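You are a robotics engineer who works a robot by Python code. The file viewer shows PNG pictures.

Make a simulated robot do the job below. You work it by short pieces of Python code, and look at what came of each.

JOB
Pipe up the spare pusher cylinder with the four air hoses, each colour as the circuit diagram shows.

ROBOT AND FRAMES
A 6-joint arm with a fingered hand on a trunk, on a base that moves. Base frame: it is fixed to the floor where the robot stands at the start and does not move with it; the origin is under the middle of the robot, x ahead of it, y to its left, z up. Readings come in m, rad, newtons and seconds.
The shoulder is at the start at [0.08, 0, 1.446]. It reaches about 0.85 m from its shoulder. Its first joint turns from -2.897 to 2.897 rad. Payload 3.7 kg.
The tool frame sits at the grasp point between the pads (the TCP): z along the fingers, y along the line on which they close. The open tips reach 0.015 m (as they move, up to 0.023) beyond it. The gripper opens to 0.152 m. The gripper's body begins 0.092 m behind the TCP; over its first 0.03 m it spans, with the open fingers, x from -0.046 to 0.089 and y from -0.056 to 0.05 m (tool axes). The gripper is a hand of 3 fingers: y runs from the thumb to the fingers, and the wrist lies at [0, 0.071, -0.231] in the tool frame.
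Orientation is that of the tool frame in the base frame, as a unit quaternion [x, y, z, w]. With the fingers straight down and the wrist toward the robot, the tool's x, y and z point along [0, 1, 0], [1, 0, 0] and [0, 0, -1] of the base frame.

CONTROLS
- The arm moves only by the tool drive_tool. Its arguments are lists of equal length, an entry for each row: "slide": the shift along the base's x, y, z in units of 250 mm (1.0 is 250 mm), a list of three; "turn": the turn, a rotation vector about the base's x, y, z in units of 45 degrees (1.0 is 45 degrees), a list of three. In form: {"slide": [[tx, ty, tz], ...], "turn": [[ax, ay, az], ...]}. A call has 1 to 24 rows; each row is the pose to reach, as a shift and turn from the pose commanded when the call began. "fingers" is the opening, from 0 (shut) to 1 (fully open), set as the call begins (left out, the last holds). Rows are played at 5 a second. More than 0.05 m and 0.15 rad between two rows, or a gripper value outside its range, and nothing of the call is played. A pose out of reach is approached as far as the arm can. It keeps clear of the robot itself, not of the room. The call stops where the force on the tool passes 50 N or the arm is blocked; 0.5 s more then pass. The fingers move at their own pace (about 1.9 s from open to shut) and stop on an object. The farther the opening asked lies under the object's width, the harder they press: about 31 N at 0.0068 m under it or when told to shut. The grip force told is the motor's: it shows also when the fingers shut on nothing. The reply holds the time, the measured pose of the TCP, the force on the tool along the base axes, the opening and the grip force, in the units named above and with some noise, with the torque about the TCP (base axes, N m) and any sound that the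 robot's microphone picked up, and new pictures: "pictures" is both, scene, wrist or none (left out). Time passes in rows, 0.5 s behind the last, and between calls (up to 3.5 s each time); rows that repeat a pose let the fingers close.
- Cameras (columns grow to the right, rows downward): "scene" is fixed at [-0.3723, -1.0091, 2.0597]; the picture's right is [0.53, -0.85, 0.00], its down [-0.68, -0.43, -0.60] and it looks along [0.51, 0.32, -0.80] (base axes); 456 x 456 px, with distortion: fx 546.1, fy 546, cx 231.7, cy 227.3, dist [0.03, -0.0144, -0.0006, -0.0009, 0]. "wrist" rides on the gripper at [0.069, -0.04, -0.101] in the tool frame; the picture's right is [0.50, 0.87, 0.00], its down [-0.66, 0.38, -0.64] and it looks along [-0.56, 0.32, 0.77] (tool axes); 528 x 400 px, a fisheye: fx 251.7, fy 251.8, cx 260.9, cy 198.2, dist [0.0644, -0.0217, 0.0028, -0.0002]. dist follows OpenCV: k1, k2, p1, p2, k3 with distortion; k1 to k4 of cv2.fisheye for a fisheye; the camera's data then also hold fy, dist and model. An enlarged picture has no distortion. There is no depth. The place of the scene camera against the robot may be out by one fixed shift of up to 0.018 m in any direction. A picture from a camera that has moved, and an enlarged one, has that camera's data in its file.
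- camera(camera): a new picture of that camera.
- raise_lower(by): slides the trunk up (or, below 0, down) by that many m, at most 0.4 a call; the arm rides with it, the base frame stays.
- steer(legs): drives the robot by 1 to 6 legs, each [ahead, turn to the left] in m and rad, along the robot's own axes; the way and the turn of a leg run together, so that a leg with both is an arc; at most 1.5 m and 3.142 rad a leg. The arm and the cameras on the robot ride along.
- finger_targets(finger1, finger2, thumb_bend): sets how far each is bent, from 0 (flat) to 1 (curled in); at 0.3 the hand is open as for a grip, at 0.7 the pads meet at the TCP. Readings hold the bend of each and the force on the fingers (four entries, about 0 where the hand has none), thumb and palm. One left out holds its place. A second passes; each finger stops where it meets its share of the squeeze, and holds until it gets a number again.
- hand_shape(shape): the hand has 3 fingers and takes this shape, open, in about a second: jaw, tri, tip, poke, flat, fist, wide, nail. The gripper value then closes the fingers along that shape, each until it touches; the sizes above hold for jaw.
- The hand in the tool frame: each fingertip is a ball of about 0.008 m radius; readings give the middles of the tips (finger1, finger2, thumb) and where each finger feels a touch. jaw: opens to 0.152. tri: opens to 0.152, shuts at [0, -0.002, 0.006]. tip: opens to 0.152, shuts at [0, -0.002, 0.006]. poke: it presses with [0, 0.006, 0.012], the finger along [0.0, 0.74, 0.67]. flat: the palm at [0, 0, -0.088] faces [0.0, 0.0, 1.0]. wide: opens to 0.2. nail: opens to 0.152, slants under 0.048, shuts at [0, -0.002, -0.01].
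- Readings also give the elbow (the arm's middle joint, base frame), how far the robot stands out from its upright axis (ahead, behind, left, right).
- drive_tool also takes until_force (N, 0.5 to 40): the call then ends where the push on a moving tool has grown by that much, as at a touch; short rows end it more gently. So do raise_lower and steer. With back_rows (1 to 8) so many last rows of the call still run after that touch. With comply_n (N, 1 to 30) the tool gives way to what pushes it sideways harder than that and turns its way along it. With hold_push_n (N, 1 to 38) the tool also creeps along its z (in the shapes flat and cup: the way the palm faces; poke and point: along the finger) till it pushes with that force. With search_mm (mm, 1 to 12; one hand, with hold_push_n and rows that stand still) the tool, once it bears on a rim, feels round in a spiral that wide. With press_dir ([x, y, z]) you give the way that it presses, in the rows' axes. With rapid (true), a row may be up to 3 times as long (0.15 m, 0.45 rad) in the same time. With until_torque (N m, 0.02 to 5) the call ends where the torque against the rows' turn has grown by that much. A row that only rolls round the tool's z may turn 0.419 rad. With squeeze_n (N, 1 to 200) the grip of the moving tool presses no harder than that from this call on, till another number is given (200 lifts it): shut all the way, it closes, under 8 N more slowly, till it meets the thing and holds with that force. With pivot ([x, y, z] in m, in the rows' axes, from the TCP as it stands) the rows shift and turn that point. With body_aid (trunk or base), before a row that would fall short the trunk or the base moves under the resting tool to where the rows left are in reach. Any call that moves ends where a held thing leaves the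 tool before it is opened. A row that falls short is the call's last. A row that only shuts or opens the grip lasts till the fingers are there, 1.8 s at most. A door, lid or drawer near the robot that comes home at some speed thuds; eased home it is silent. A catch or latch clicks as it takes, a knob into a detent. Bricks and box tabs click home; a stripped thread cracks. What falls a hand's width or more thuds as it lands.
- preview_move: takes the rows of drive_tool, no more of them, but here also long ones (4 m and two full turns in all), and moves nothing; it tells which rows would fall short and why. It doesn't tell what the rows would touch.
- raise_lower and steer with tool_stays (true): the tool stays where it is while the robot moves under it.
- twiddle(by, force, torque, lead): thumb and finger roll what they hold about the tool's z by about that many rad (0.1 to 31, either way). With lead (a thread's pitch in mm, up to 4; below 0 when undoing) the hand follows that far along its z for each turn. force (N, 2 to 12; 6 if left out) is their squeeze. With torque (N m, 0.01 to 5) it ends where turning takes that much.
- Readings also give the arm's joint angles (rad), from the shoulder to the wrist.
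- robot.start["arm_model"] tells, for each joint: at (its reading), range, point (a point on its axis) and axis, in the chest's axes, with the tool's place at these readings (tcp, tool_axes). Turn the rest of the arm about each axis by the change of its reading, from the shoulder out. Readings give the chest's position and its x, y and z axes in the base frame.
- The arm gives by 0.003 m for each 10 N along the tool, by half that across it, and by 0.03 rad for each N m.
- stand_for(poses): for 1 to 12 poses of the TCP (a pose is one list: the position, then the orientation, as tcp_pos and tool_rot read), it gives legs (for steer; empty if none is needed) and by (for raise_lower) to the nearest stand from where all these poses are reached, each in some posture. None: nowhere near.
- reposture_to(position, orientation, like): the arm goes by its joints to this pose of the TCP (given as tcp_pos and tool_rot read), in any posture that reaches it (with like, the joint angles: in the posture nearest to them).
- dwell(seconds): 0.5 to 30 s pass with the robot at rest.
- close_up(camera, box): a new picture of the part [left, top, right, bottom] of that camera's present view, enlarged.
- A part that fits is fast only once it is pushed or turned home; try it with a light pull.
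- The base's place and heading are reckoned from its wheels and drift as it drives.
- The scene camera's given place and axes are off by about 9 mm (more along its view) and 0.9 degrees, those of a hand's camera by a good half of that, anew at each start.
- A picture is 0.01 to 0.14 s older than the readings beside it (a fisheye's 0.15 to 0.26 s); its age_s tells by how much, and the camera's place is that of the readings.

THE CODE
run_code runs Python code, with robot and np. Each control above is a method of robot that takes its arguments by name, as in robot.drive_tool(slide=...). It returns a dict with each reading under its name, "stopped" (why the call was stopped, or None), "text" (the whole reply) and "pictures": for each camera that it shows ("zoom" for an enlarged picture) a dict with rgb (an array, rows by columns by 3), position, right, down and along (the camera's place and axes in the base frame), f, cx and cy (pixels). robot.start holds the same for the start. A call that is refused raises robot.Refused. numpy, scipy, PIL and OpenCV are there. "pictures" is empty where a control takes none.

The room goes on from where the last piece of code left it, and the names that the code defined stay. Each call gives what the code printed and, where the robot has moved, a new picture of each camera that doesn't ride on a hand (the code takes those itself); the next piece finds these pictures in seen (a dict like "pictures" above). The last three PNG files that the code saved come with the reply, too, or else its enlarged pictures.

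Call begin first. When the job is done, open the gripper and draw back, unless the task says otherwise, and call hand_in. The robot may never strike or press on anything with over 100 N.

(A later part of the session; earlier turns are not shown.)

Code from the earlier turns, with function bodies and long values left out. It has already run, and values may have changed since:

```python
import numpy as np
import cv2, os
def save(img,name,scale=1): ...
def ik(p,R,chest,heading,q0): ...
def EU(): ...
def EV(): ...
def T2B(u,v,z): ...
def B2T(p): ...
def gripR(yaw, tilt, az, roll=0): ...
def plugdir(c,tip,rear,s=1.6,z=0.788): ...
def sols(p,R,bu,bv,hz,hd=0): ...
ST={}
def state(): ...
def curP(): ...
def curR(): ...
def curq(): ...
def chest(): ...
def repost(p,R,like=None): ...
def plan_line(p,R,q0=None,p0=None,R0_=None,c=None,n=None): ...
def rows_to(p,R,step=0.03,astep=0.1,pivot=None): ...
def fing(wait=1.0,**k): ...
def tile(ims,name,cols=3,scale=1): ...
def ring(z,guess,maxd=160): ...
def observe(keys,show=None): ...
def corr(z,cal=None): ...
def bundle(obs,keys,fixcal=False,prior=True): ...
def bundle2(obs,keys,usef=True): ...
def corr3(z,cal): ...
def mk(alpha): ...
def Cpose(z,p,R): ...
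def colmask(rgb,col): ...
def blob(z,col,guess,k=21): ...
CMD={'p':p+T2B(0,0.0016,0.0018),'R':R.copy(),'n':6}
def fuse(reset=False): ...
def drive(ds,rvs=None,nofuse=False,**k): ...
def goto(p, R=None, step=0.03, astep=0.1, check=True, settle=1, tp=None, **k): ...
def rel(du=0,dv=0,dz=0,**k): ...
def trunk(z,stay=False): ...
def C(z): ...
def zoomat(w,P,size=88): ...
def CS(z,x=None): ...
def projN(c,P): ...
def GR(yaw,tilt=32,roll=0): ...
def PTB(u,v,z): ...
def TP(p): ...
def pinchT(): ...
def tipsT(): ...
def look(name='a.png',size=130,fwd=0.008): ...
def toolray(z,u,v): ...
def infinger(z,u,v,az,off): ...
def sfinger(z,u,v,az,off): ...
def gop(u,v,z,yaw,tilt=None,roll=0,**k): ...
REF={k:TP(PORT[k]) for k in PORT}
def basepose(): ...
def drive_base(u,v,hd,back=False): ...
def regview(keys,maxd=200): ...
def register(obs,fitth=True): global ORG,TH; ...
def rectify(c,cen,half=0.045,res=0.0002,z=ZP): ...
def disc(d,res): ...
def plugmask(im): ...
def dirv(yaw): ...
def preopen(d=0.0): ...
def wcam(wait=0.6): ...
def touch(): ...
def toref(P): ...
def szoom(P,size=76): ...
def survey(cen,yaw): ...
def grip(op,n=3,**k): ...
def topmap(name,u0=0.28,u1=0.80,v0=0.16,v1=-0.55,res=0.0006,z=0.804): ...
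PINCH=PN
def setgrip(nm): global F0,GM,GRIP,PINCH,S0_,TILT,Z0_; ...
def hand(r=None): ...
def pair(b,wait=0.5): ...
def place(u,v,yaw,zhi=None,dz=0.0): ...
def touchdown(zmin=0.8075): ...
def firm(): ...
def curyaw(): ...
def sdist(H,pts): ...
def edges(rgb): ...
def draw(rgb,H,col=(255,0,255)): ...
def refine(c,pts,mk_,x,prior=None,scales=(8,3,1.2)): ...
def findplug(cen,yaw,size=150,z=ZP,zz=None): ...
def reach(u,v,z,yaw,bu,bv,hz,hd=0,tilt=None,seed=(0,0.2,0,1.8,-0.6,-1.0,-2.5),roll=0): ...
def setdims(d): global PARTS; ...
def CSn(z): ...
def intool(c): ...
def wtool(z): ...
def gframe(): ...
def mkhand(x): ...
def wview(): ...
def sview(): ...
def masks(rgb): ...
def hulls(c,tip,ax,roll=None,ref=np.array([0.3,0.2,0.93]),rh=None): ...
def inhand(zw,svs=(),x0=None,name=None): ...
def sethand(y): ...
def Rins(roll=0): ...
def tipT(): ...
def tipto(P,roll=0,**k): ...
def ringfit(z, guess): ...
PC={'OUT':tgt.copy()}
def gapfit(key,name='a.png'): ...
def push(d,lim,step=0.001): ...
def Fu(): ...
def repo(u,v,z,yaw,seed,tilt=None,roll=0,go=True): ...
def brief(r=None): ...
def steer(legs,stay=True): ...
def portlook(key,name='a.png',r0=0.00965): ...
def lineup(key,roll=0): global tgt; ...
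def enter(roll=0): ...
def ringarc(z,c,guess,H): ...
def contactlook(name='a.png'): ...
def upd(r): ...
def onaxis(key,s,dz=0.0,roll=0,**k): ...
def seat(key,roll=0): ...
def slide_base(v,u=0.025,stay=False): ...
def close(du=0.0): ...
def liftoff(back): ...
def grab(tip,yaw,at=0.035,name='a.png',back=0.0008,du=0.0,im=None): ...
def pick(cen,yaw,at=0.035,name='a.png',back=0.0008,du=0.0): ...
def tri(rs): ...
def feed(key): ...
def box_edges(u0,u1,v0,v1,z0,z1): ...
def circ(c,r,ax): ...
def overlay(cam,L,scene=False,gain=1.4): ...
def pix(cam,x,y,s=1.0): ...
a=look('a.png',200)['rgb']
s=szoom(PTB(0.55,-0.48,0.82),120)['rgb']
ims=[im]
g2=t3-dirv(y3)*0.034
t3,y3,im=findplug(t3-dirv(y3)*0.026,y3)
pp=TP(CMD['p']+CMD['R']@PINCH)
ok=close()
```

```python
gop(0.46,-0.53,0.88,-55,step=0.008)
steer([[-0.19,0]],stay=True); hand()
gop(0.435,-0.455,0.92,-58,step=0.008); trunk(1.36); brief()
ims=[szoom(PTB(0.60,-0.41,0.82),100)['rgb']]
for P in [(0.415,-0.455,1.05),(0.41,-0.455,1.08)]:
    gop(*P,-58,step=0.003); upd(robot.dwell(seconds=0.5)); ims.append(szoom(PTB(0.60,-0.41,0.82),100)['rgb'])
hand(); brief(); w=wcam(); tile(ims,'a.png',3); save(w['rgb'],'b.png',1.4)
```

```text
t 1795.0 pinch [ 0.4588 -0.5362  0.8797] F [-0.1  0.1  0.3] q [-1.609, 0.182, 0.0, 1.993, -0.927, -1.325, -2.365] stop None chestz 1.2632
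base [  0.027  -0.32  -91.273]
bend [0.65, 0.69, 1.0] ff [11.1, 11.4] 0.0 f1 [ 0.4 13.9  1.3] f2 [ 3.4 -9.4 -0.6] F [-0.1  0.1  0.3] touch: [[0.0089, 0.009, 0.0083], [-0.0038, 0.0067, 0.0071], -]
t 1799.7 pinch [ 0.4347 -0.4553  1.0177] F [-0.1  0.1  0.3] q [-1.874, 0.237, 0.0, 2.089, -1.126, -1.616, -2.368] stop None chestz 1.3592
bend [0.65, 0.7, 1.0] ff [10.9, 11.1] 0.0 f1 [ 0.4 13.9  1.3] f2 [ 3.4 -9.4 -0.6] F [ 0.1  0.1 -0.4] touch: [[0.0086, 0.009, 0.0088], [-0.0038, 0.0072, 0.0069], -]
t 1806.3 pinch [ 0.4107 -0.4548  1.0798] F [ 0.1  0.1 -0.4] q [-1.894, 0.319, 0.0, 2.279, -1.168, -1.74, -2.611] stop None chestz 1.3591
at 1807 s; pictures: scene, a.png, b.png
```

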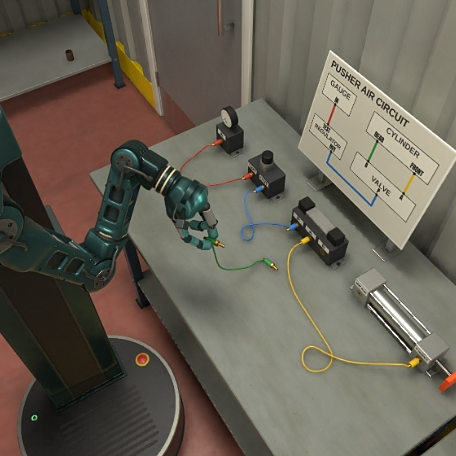

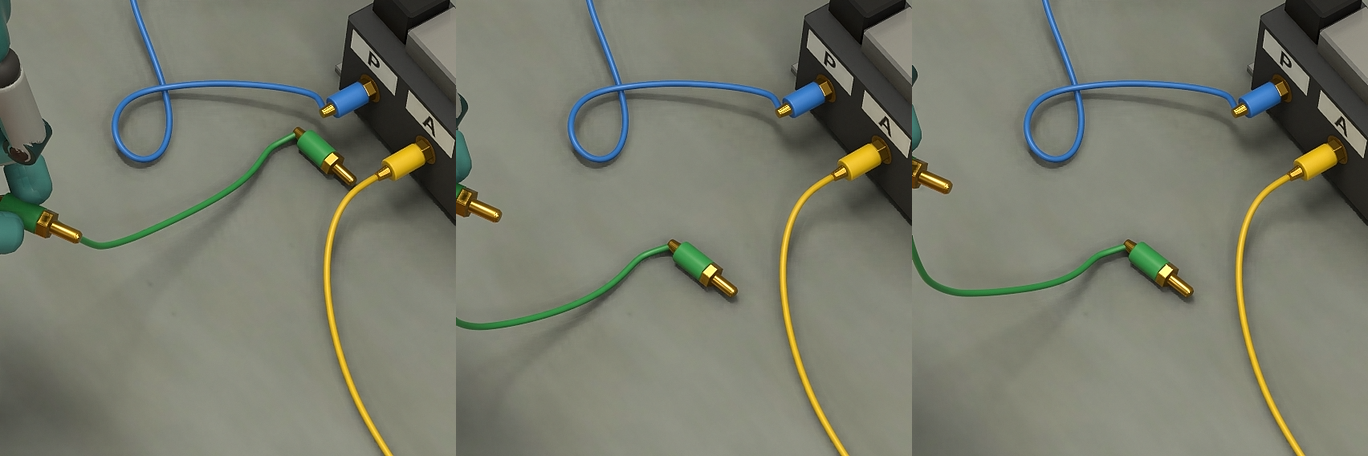

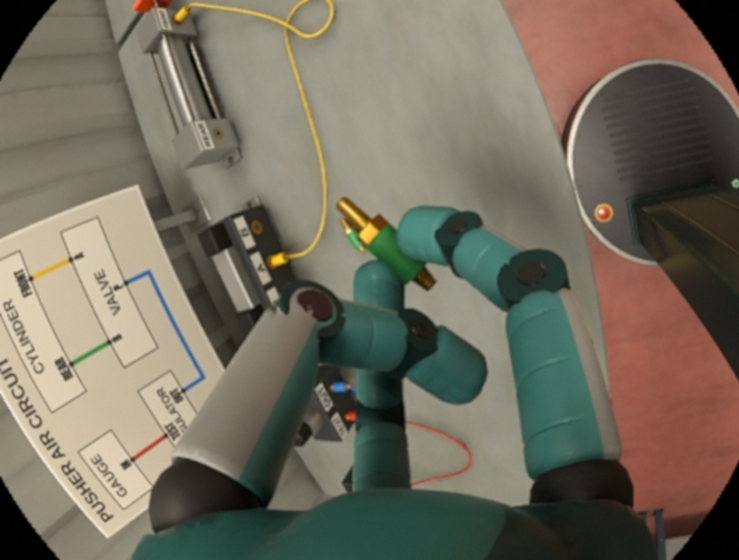

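```python
gop(0.44,-0.53,1.04,-55,step=0.006)
r=upd(robot.raise_lower(by=-0.06,until_force=8)); fuse(True)
p=pinchT(); gop(0.46,-0.62,p[2],-55,step=0.006)
r=upd(robot.raise_lower(by=-0.065,until_force=8)); fuse(True); brief(); hand()
a=szoom(PTB(0.55,-0.5,0.82),110)['rgb']
steer([[0.18,0]],stay=True)
p=pinchT(); gop(0.50,-0.63,0.90,-25,step=0.008,astep=0.05)
bu,bv,h=basepose(); steer([[bv+0.69,0]],stay=True); hand()
obs=[];ims=[]
gop(0.56,-0.63,0.91,-10,step=0.008,astep=0.05); o,i=regview(['B','REAR'],150); obs+=o; ims+=i
gop(0.61,-0.65,0.885,-5,step=0.008,astep=0.05); o,i=regview(['B','REAR'],150); obs+=o; ims+=i
print([k for k,_ in obs]); tile(ims,'b.png',4,1.0); brief(); hand()
tile([a,szoom(PTB(0.55,-0.5,0.82),110)['rgb'],wcam()['rgb']],'a.png',3)
```

```text
t 1823.1 pinch [ 0.4621 -0.622   0.9151] F [ 0.1 -0.1  0.1] q [-1.358, 0.318, 0.0, 2.07, -0.691, -1.332, -2.656] stop None chestz 1.2354
bend [0.65, 0.7, 1.0] ff [10.7, 11.0] 0.1 f1 [ 0.4 13.9  1.3] f2 [ 3.4 -9.4 -0.6] F [ 0.1 -0.1  0.1] touch: [[0.009, 0.009, 0.0086], [-0.0036, 0.0064, 0.0067], -]
t 1827.8 pinch [ 0.4596 -0.6177  0.9137] F [ 0.1 -0.1  0.1] q [-1.878, 0.337, 0.0, 2.033, -1.096, -1.602, -2.419] stop None chestz 1.2352
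base [  0.02   -0.49  -91.903]
t 1834.8 pinch [ 0.4997 -0.6227  0.9019] F [ 0.1 -0.1  0.1] q [-2.182, 0.412, 0.0, 1.847, -0.944, -1.403, -2.412] stop None chestz 1.2352
base [  0.012  -0.68  -92.419]
bend [0.65, 0.7, 1.0] ff [10.9, 11.8] 0.0 f1 [ 0.4 13.9  1.3] f2 [ 3.4 -9.4 -0.6] F [ 0.1 -0.1  0.1] touch: [[0.0095, 0.0077, 0.0093], [-0.0038, 0.0072, 0.0091], -]
['B', 'REAR', 'B', 'REAR']
t 1840.3 pinch [ 0.6098 -0.6495  0.8846] F [ 0.1 -0.1  0.2] q [-1.899, 0.518, 0.0, 1.587, -0.44, -0.956, -2.744] stop None chestz 1.2344
bend [0.65, 0.7, 1.0] ff [11.1, 12.0] 0.1 f1 [ 0.4 13.9  1.3] f2 [ 3.4 -9.4 -0.6] F [ 0.1 -0.1  0.2] touch: [[0.009, 0.0085, 0.01], [-0.0041, 0.007, 0.0086], -]
at 1841 s; pictures: scene, b.png, a.png
```

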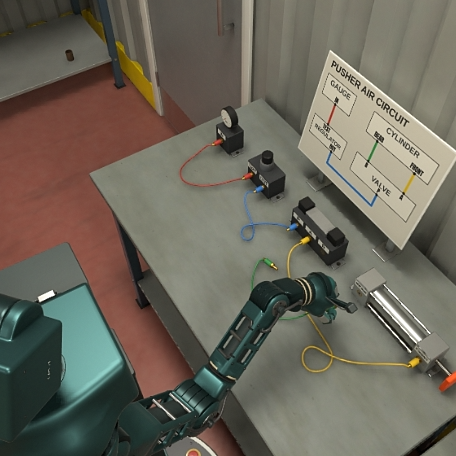

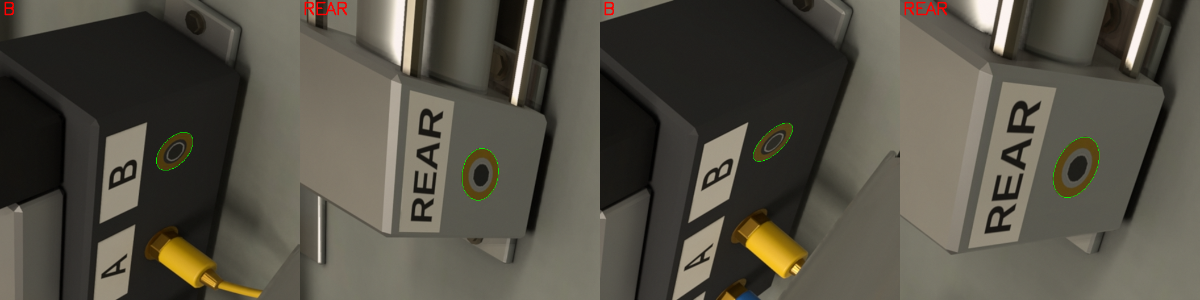

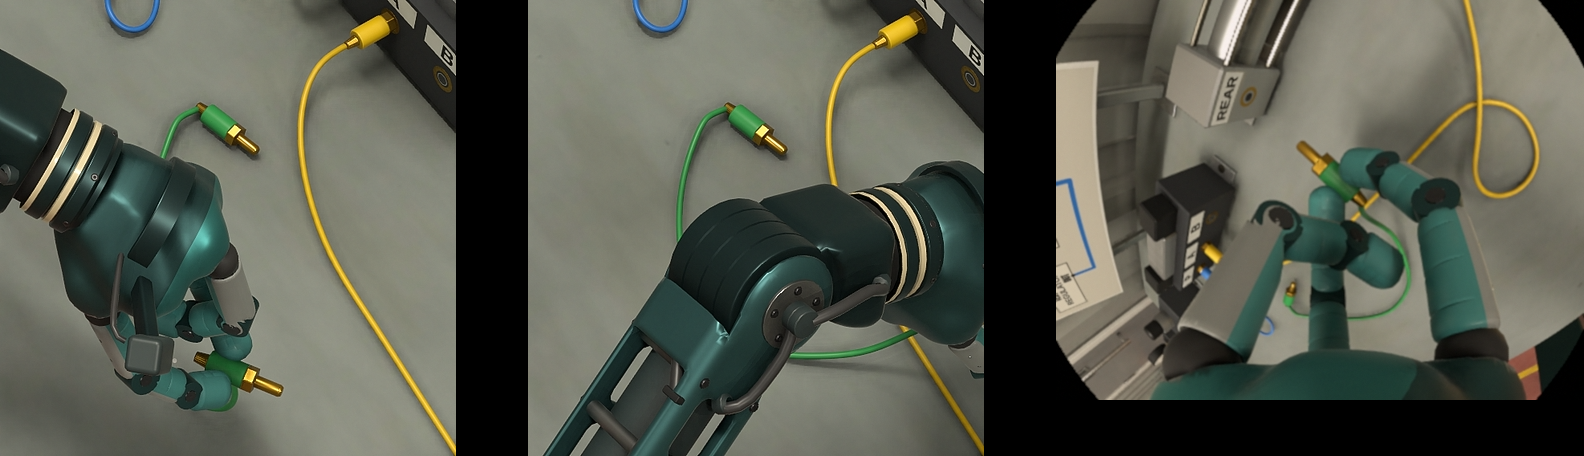

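```python
def byh(o,d,z=0.84): return TP(o+d*(z-o[2])/d[2])
H={k:np.mean([byh(*r) for kk,r in obs if kk==k],axis=0) for k in ('B','REAR')}; print(H,[ (k,byh(*r).round(4)) for k,r in obs])
REF['REAR'][1]=REF['B'][1]-np.linalg.norm(H['B']-H['REAR']); print(REF['REAR'])
register(obs)
lineup('REAR')
```

```text
{'B': array([ 0.7192, -0.497 ,  0.84  ]), 'REAR': array([ 0.7194, -0.6459,  0.84  ])} [('B', array([ 0.7181, -0.4969,  0.84  ])), ('REAR', array([ 0.7187, -0.6457,  0.84  ])), ('B', array([ 0.7203, -0.4971,  0.84  ])), ('REAR', array([ 0.7202, -0.6461,  0.84  ]))]
[ 0.7238 -0.6414  0.84  ]
registered [-0.0044 -0.0045  0.0012] res [('B', 1.0), ('REAR', 0.7), ('B', 0.9), ('REAR', 0.7)] base [  0.016  -0.675 -92.488]
in hand: tip fwd 36.5 right 4.0 up -3.5  yaw(right) 3.3 pitch(up) 1.4 [-0.08 -0.17  3.37 -0.  ] [463]
port by plane [ 0.  -0.8  1. ] r 9.26 | by height [ 0.5 -0.3  0. ] | by size [ 2.4  2.  -4.3]
port by plane [ 0.  -1.7  3. ] r 9.06 | by height [ 1.2 -0.1  0. ] | by size [ 2.9  2.4 -4.7]
t 1847.4 pinch [ 0.6766 -0.6375  0.84  ] F [-0.1  0.1 -0.3] q [-1.826, 0.674, 0.0, 1.138, -0.246, -0.635, -2.883] stop None chestz 1.2344
tgt-ref [ 2.6  1.9 -3.7]
at 1847 s; pictures: scene, b.png, a.png
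```

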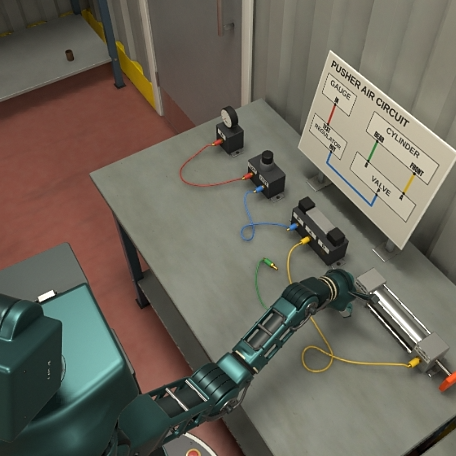

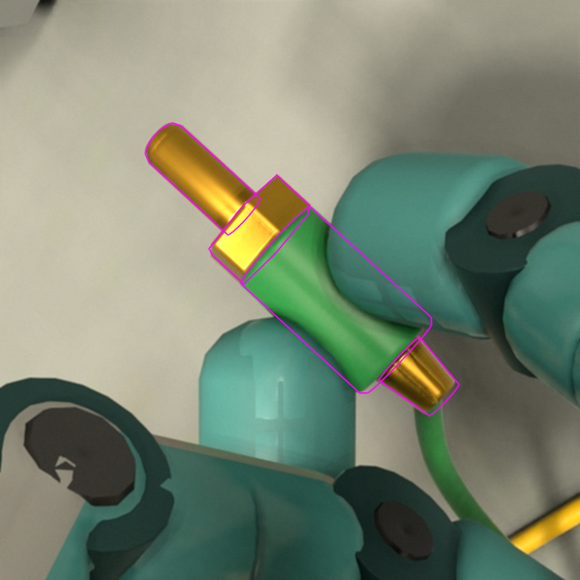

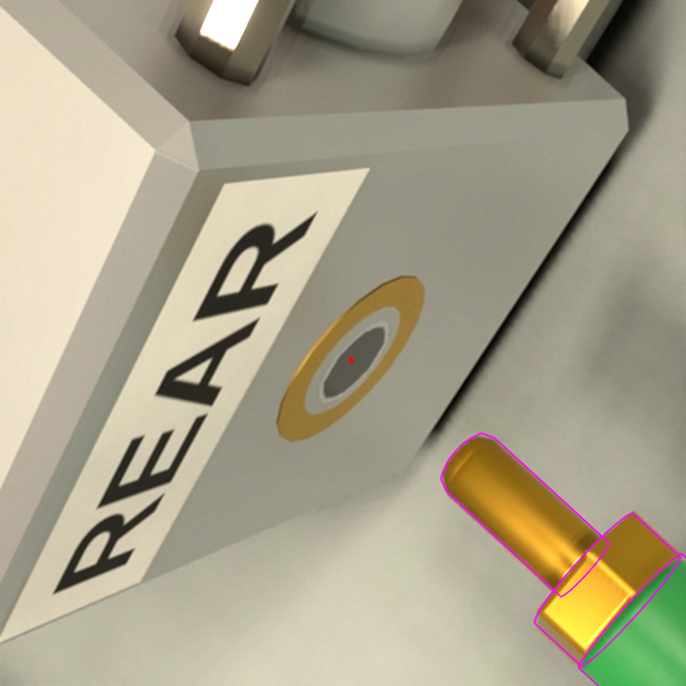

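```python
tgt=REF['REAR']+np.array([1.7,0.6,-1.2])/1000; PC['REAR']=tgt.copy()
ok=enter(); print(ok,Fu())
```

```text
pinch read [-36.7   2.    4.6] stopped in row 8: the force on the tool changed by as much a
bend [0.65, 0.69, 1.0] ff [10.7, 11.3] 0.0 f1 [ 0.4 13.9  1.3] f2 [ 3.4 -9.4 -0.6] F [-1.7  0.4  0.1] touch: [[0.0091, 0.0077, 0.0096], [-0.0046, 0.0075, 0.0099], -]
False -1.529902928333491
at 1852 s; pictures: scene, a.png
```

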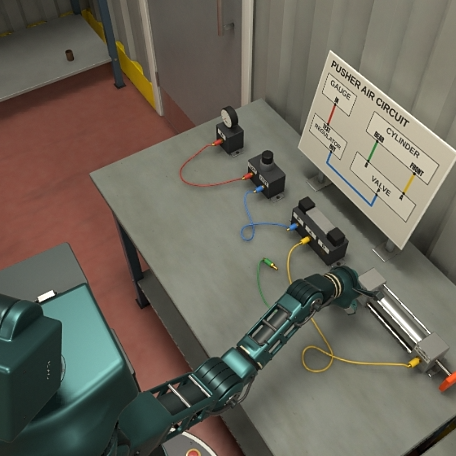

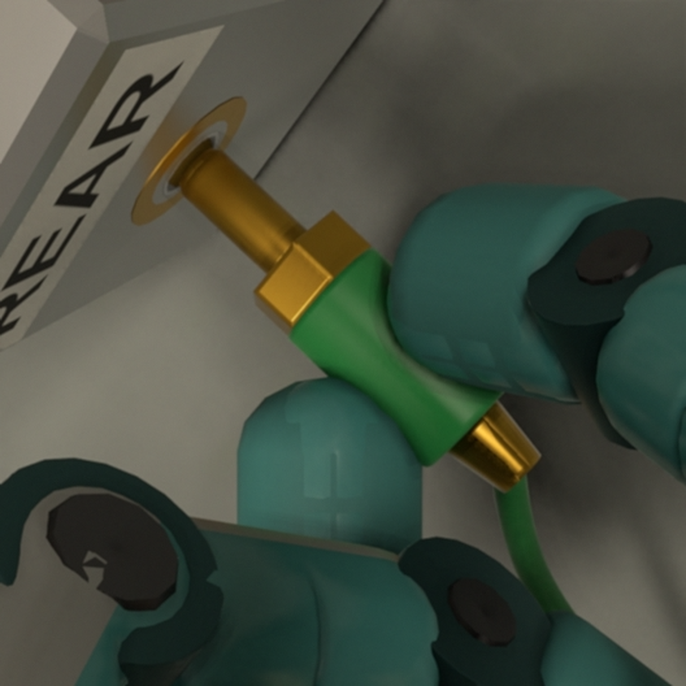

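```python
tgt=REF['REAR']+np.array([1.2,-0.1,0.2])/1000; PC['REAR']=tgt.copy()
rel(du=-0.003,nofuse=True,step=0.002)
tipto(tgt+[-0.003,0,0],step=0.002); state()
r=push(0.008,5); print(Fu()); look('a.png',130)
```

```text
pinch read [-36.4   1.3   3.3] stopped in row 7: the force on the tool changed by as much a
bend [0.66, 0.69, 1.0] ff [10.3, 10.3] 0.0 f1 [ 0.4 13.9  1.3] f2 [ 3.4 -9.4 -0.6] F [-0.3 -0.   0.1] touch: [[0.0073, 0.0084, 0.009], [-0.0051, 0.0074, 0.0099], -]
-0.3443607067507718
at 1857 s; pictures: scene, a.png
```

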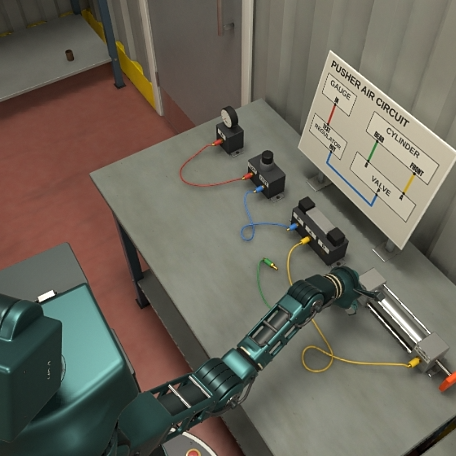

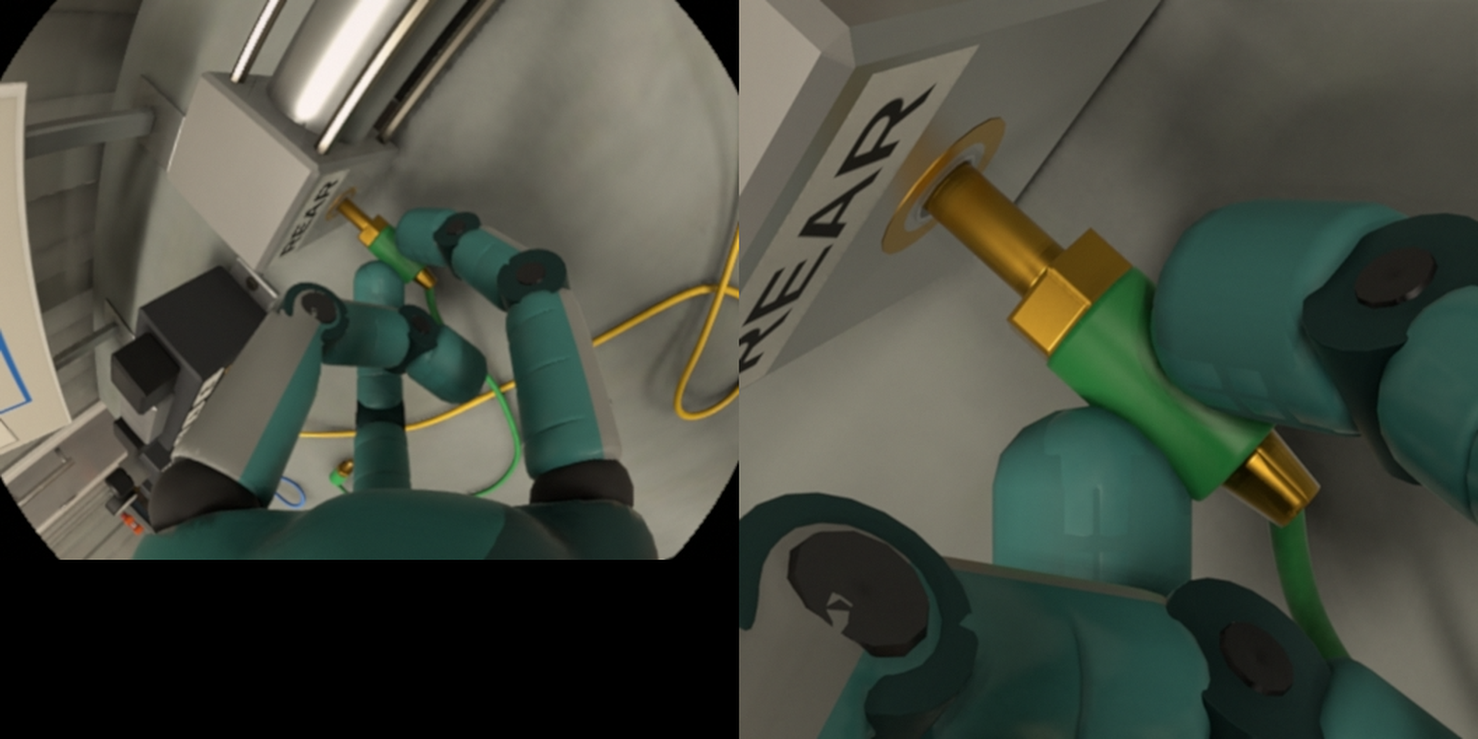

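```python
for i in range(8):
    rel(du=0.0008,nofuse=True,step=0.001); state(); print(i,round(Fu(),1),B2T(np.array(ST.get('mean force',ST['ft_force']))).round(1),((TP(curP()+curR()@PINCH)-tgt)*1000).round(1))
    if Fu()<-7.5: break
look('a.png',130); hand()
```

```text
0 -0.3 [-0.3 -0.1  0.4] [-34.6   0.9   4.5]
1 -0.8 [-0.8 -0.1  0.6] [-32.3   1.9   3. ]
2 -0.8 [-0.8 -0.1  0.5] [-32.3   2.    3. ]
3 -0.7 [-0.7  0.   0.1] [-32.5   1.6   5.2]
4 -2.8 [-2.8 -0.1  0.2] [-32.4   1.7   4.4]
5 -3.2 [-3.2 -0.2 -0.2] [-32.    1.8   4.4]
6 -4.2 [-4.2 -0.4  0.3] [-31.2   1.5   3.7]
7 -4.6 [-4.6  0.   0.2] [-30.8   1.4   3.4]
bend [0.66, 0.69, 1.0] ff [10.0, 10.1] 0.0 f1 [ 0.4 13.9  1.3] f2 [ 3.4 -9.4 -0.6] F [-4.7 -0.3 -0. ] touch: [[0.0081, 0.0074, 0.009], [-0.0043, 0.0073, 0.0103], -]
at 1866 s; pictures: scene, a.png
```

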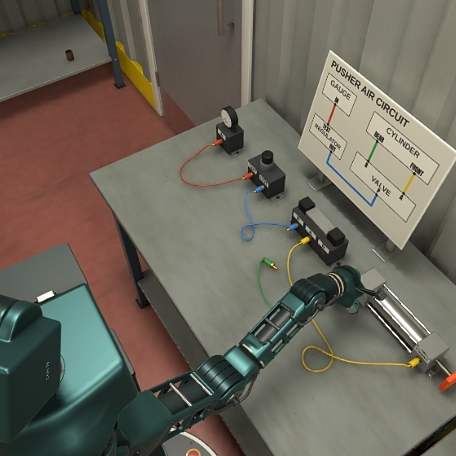

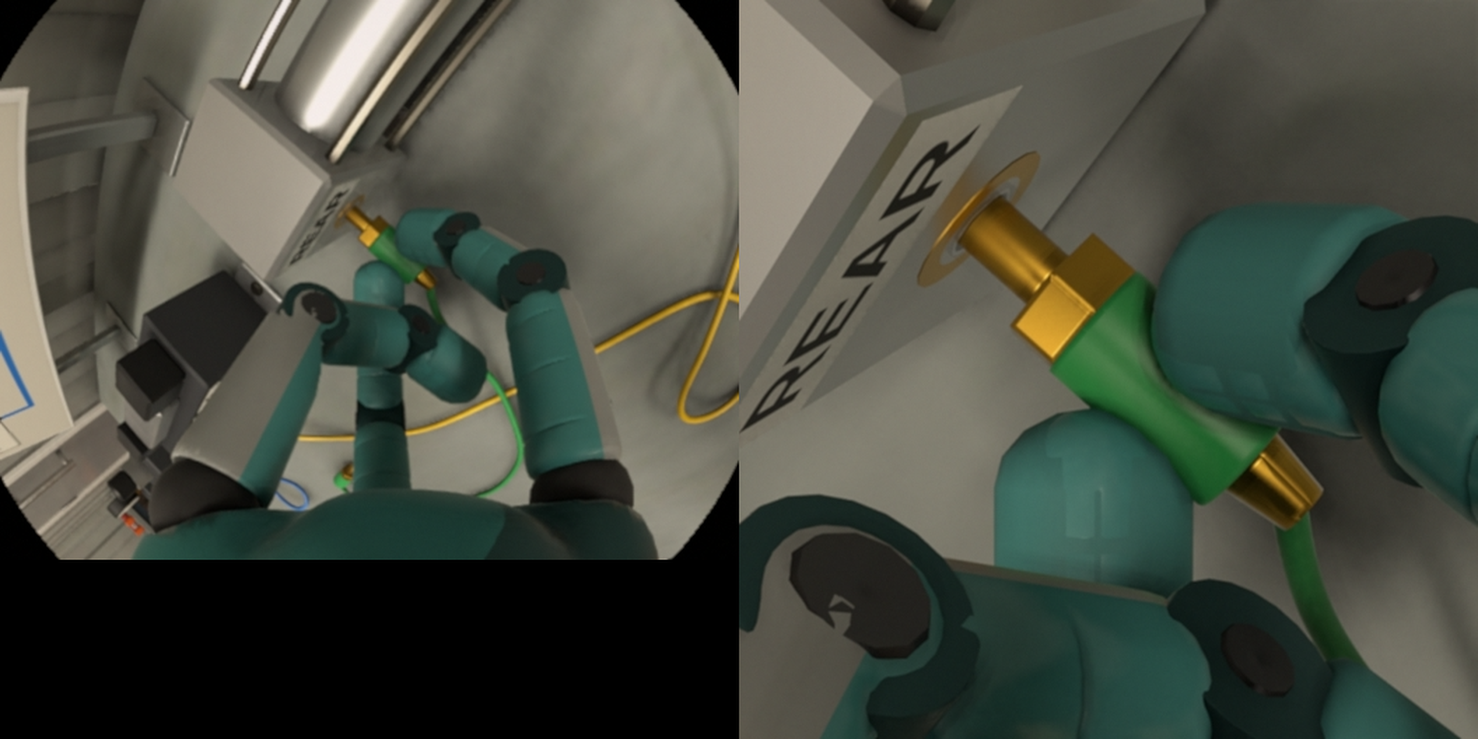

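```python
for i in range(3):
    push(0.003,7)
    d=(TP(curP()+curR()@PINCH)-tgt)[0]
    if Fu()<-6.8 or d>-0.0255: break
snap=seat('REAR'); print('snap',snap)
```

```text
pinch read [-29.3   0.9   3.6] 
bend [0.66, 0.69, 1.0] ff [10.3, 10.3] 0.0 f1 [ 0.6 12.3  1.4] f2 [ 3.4 -9.4 -0.6] F [-3.5 -0.4  0.3] touch: [[0.0083, 0.0071, 0.0097], [-0.005, 0.0071, 0.01], -]
pinch read [-25.7   1.7   3.4] 
bend [0.66, 0.69, 1.0] ff [10.3, 10.6] 0.0 f1 [-0.6 13.2  1. ] f2 [ 3.4 -9.4 -0.6] F [-7.  -0.2  0.8] touch: [[0.0074, 0.0082, 0.009], [-0.0049, 0.007, 0.0102], -]
bend [0.61, 0.61, 1.0] ff [0.0, 0.0] 0.1 f1 [-4.8 22.2 -0.4] f2 [ -4.6 -22.4   0.2] F [-0.1 -0.1 -0.1] None
gap 5.8 mm [ 0.1 -0.4  0.2  2.1] 192
bend [0.69, 0.69, 1.0] ff [8.1, 8.4] 0.0 f1 [3.4 7.7 2. ] f2 [ 3.3 -9.5  0.9] F [-2.7  0.1  0.2] touch: [[0.0032, 0.0048, 0.0088], [-0.0034, 0.005, 0.009], -]
pinch read [-44.5  -0.6   0.4] 
bend [0.68, 0.69, 1.0] ff [8.3, 8.6] 0.0 f1 [2.9 9.5 1.3] f2 [ 3.3 -9.5  0.9] F [-6.5  0.2  0.8] touch: [[0.0032, 0.0056, 0.009], [-0.0038, 0.0052, 0.0089], -]
pinch read [-43.8  -0.9   0.4] 
bend [0.68, 0.69, 1.0] ff [8.9, 8.3] 0.0 f1 [3.5 9.4 2.4] f2 [ 2.6 -7.5  0.7] F [-11.2  -0.8   0.7] touch: [[0.0041, 0.0046, 0.009], [-0.0031, 0.0053, 0.0087], -]
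pinch read [-42.4  -0.5  -0.4] 
bend [0.69, 0.68, 1.0] ff [8.6, 10.3] 0.0 f1 [2.6 8.8 1.3] f2 [ 3.2 -8.9  1. ] F [-12.3   0.5   1.8] touch: [[0.0044, 0.0037, 0.0092], [-0.0051, 0.0035, 0.0089], -]
pinch read [-41.2   0.    0. ] 
bend [0.68, 0.68, 1.0] ff [9.9, 10.7] 0.1 f1 [2.6 8.8 1.3] f2 [ 3.2 -8.9  1. ] F [-16.5   0.1   2.3] touch: [[0.0043, 0.0034, 0.0095], [-0.0051, 0.0025, 0.0102], -]
   >>> heard: snap
pinch read [-37.2   0.7   0.4] 
bend [0.68, 0.68, 1.0] ff [10.3, 10.5] 0.1 f1 [3.2 8.6 2.6] f2 [ 3.2 -8.9  1. ] F [-15.7  -0.2   2. ] touch: [[0.0052, 0.0031, 0.0098], [-0.0047, 0.0029, 0.0107], -]
pinch read [-37.4   0.4   0.4] 
bend [0.68, 0.68, 1.0] ff [11.4, 12.5] 0.1 f1 [3.5 8.9 1.4] f2 [ 3.4 -8.5  1.4] F [-18.   -0.    2.3] touch: [[0.0064, 0.0026, 0.0108], [-0.0069, 0.0017, 0.0094], -]
pull 6.8 N
gap -1.1 mm [ 0.2 -0.3 -0.1  1.3] 182
snap True
at 1901 s; pictures: scene, b.png, a.png, c.png
```

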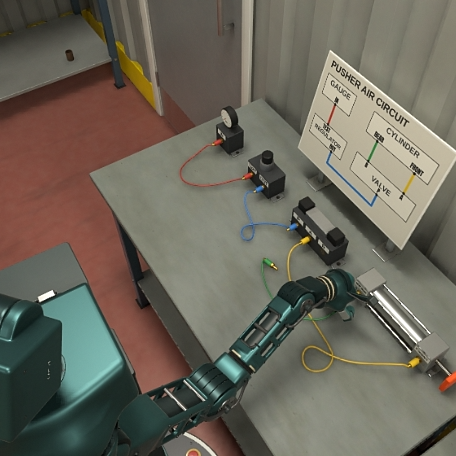

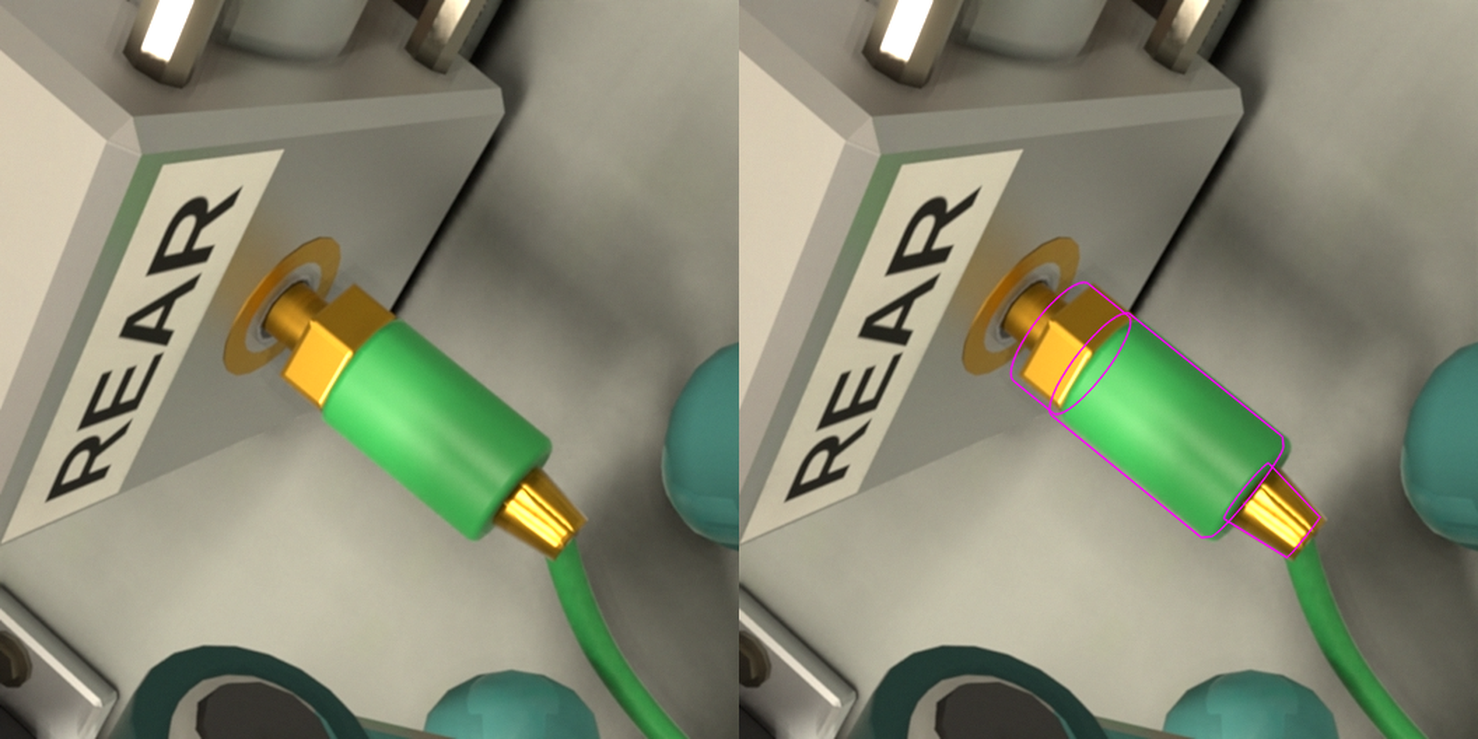

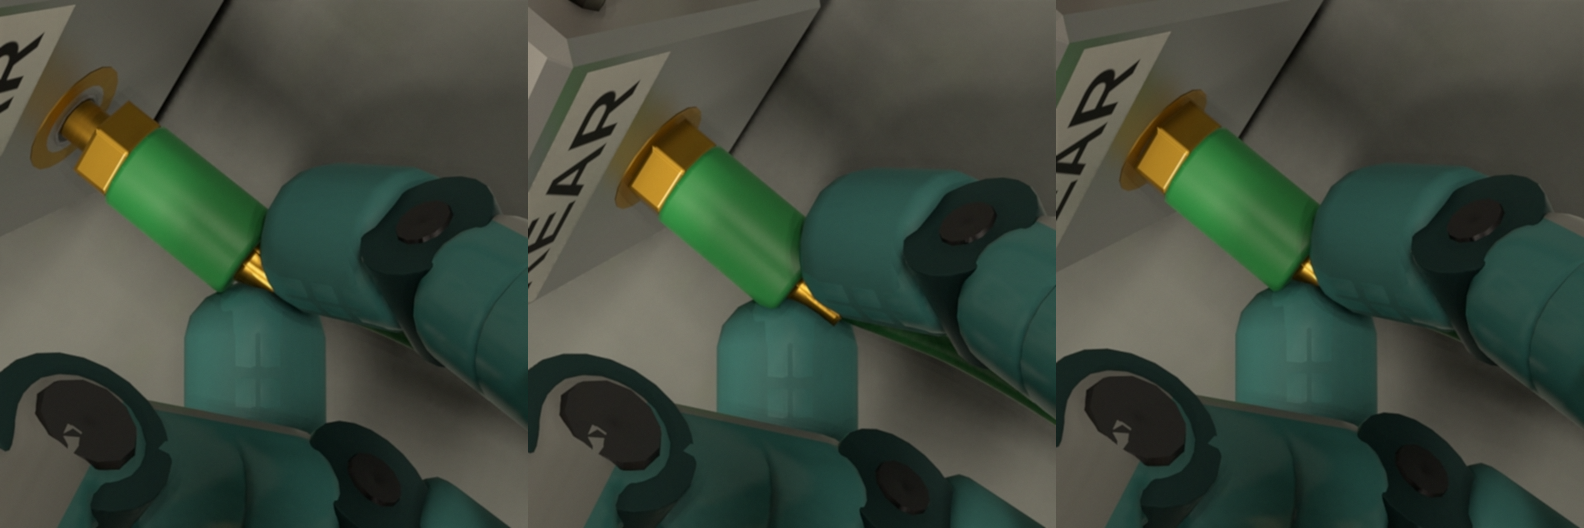

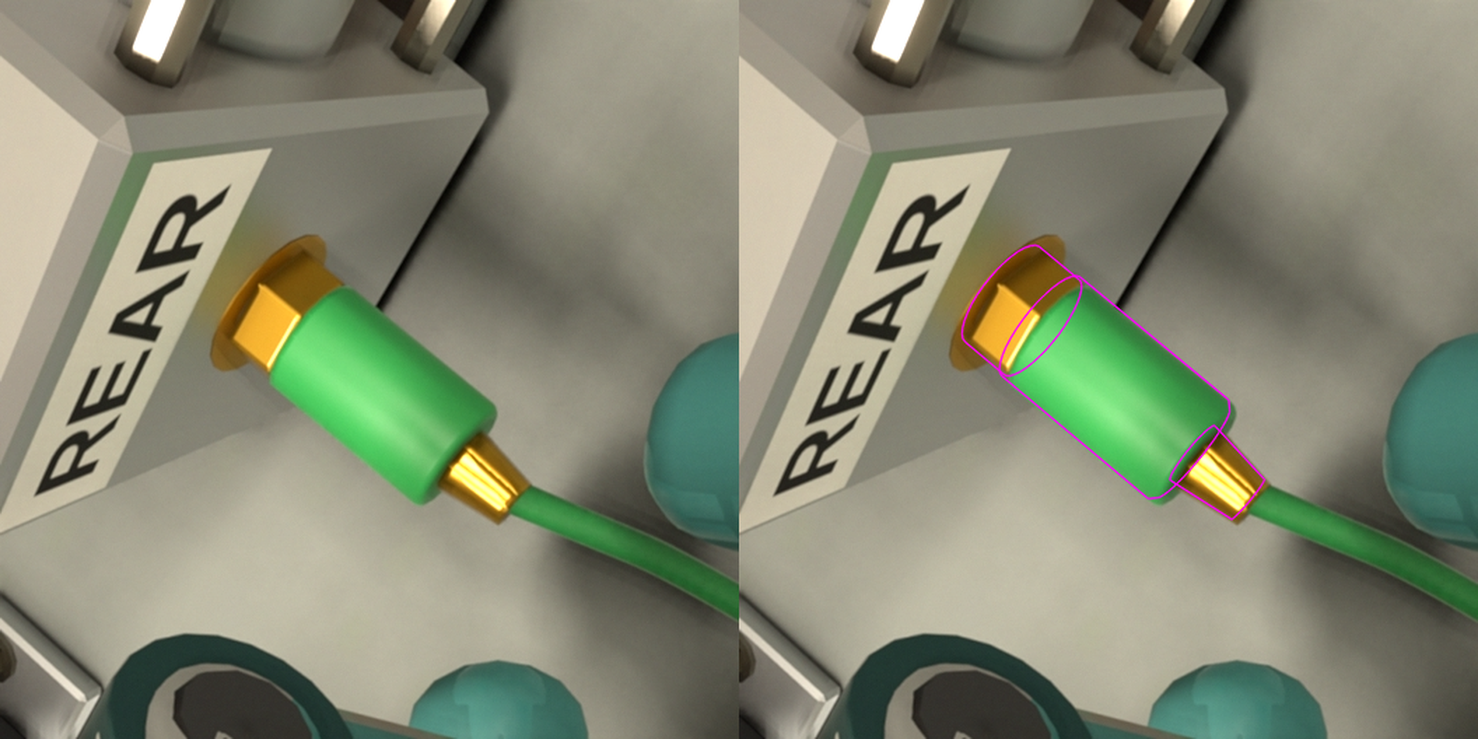

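```python
rel(dz=0.04,du=-0.015,step=0.01); gop(0.58,-0.62,0.98,-15,step=0.015); trunk(1.25)
slide_base(-0.30,0.028)
gop(0.55,-0.34,0.97,-60,step=0.02); brief()
topmap('a.png',0.36,0.78,-0.20,-0.85,0.0007)
```

```text
t 1908.1 pinch [ 0.5938 -0.2573  0.9948] F [ 0.3  0.  -0.1] q [-2.04, 0.648, 0.0, 1.765, -0.665, -1.34, -2.693] stop None chestz 1.2481
base [  0.034  -0.312 -92.43 ]
t 1910.2 pinch [ 0.5501 -0.3411  0.97  ] F [ 0.3  0.  -0.1] q [-2.051, 0.7, 0.0, 1.531, -1.241, -1.712, -2.215] stop None chestz 1.249
at 1910 s; pictures: scene, a.png
```

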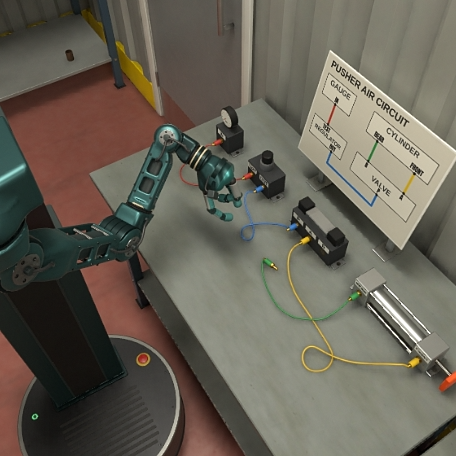

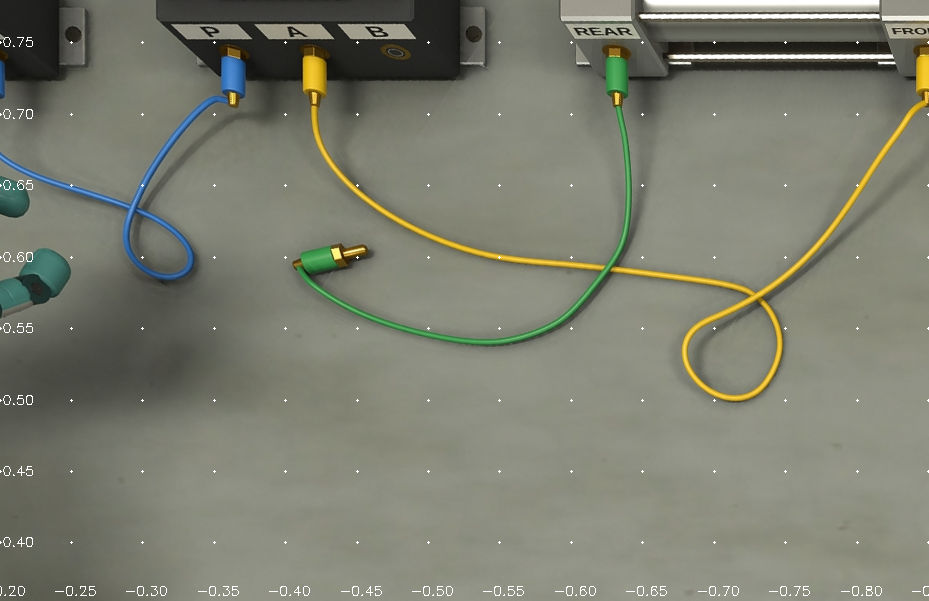

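```python
bu,bv,h=basepose()
print(reach(0.598,-0.435,0.811,-79,bu,bv-0.08,1.249,h,seed=curq()),reach(0.59,-0.41,0.86,-79,bu,bv-0.08,1.249,h,seed=curq()))
pair(0.61)
gop(0.592,-0.415,0.90,-79,step=0.015); 
w=wcam(); o,i=regview(['B'],200); print([k for k,_ in o])
if o: print(byh(*o[0][1]))
t3,y3,im=findplug((0.600,-0.44),-79); tile([w['rgb'],im]+i,'a.png',3); brief()
```

```text
[-1.98  1.03  0.24 -1.18 -1.57 -1.21] e=0.015 el=1.10 [-2.03  1.11  0.24 -1.18 -1.68 -1.27] e=0.004 el=1.13
['B']
[ 0.7234 -0.5011  0.84  ]
plug tip [ 605.9 -466.7] yaw -77.8 score 1482 inliers 186
t 1915.7 pinch [ 0.5912 -0.4153  0.9001] F [0.1 0.1 0.2] q [-1.885, 0.869, 0.0, 0.909, -1.241, -1.719, -1.742] stop None chestz 1.249
at 1916 s; pictures: scene, a.png
```

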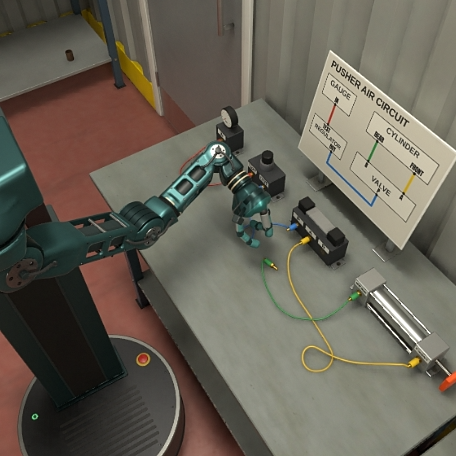

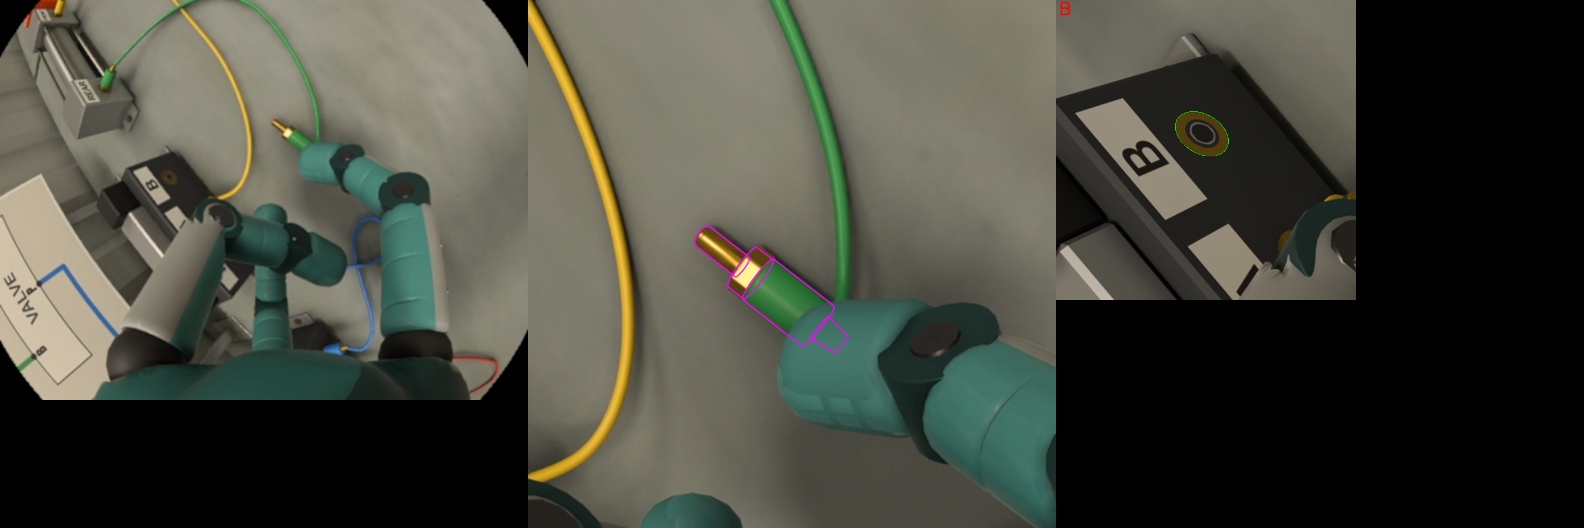

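```python
register(o,fitth=False)
steer([[-0.07,0]],stay=True); trunk(1.195,stay=True); brief()
bu,bv,h=basepose(); print(reach(0.600,-0.433,0.811,-78,bu,bv-0.08,ST['chest position'][2],h,seed=curq()))
tip,yaw,im=survey(np.array([0.600,-0.432]),-78)
w=wcam(); z=zoomat(w,PTB(0.595,-0.43,0.807),170)
im2,f=rectify(C(z),(0.595,-0.43),0.06,0.0003,0.803)
im2=im2.copy()
for s_ in (0.026,0.030):
  for sd in (-1,1):
    c=tip-dirv(yaw)*(s_+0.003)+dirv(yaw+90)*0.018*sd
    cv2.circle(im2,(int(200-(c[1]+0.43)/0.0003),int(200-(c[0]-0.595)/0.0003)),int(0.007/0.0003),(255,0,255),1)
tile([im,im2],'a.png',2,1.3)
```

```text
registered [-0.0004 -0.0087  0.    ] res [('B', 0.0)] base [  0.035  -0.303 -92.43 ]
t 1917.9 pinch [ 0.5911 -0.4109  0.9007] F [0.1 0.1 0.2] q [-1.759, 0.796, 0.0, 1.056, -1.222, -1.628, -1.854] stop None chestz 1.2487
base [  0.038  -0.243 -92.258]
t 1919.4 pinch [ 0.5911 -0.411   0.9012] F [0.1 0.1 0.2] q [-1.759, 0.845, 0.0, 1.171, -1.236, -1.682, -2.007] stop None chestz 1.1948
[-1.87  0.87  0.77 -1.22 -1.64 -1.62] e=0.000 el=1.00
plug tip [ 605.  -460.9] yaw -76.9 score 2011 inliers 267
at 1921 s; pictures: scene, a.png
```

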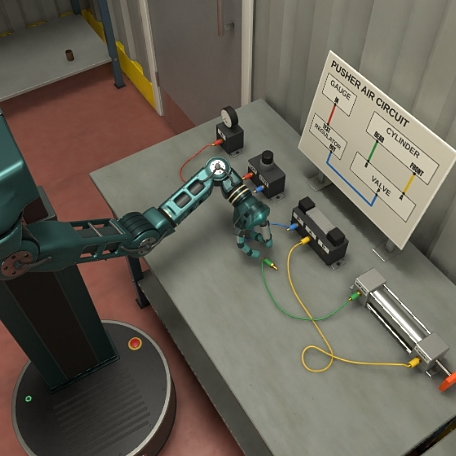

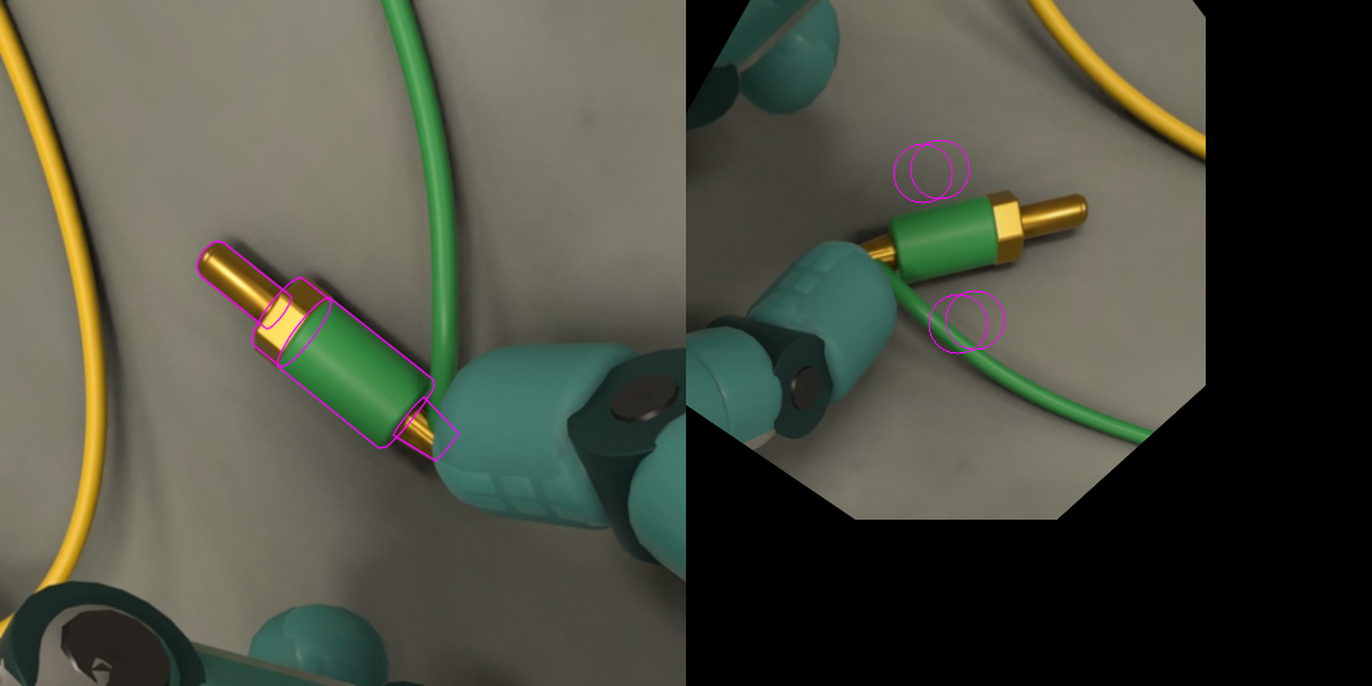

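```python
pair(0.635)
g=tip-dirv(yaw)*0.017
gop(g[0],g[1],0.826,yaw,step=0.005,until_force=3); gop(g[0],g[1],0.814,yaw,step=0.002,until_force=2.5); touchdown(); liftoff(0.001)
pair(0.645); p=TP(CMD['p']+CMD['R']@PINCH)
t3,y3,im=findplug(tip-dirv(yaw)*0.026,yaw); ims=[im]
g2=t3-dirv(y3)*0.028; gop(g2[0],g2[1],p[2],yaw,step=0.001,nofuse=True,until_force=2.5); state(); hand()
t3,y3,im=findplug(t3-dirv(y3)*0.026,y3); ims.append(im)
pp=TP(CMD['p']+CMD['R']@PINCH); print('at',(t3-pp[:2])@dirv(y3),'lat',np.cross(dirv(y3),pp[:2]-t3),pp)
tile(ims,'a.png',2)
```

```text
bend [0.63, 0.63, 0.99] ff [1.1, 1.3] 0.1 f1 [-2.6 17.7 -0.3] f2 [ -2.5 -18.3  -0.2] F [-0.3  0.1  2.1] touch: [[0.0143, 0.0137, 0.0158], [-0.0148, 0.0146, 0.0163], -]
down at [ 0.6011 -0.4439  0.81  ]
plug tip [ 603.9 -463.5] yaw -81.2 score 2286 inliers 275
bend [0.64, 0.64, 1.0] ff [0.0, 0.0] 0.0 f1 [-2.1 16.8 -0.1] f2 [ -2.2 -17.5  -0.1] F [ 0.1 -0.1 -0. ] None
plug tip [ 604.9 -461.9] yaw -83.0 score 2375 inliers 257
at 0.02654341037574465 lat -0.002116857114047369 [ 0.5996 -0.4358  0.811 ]
at 1938 s; pictures: scene, a.png
```

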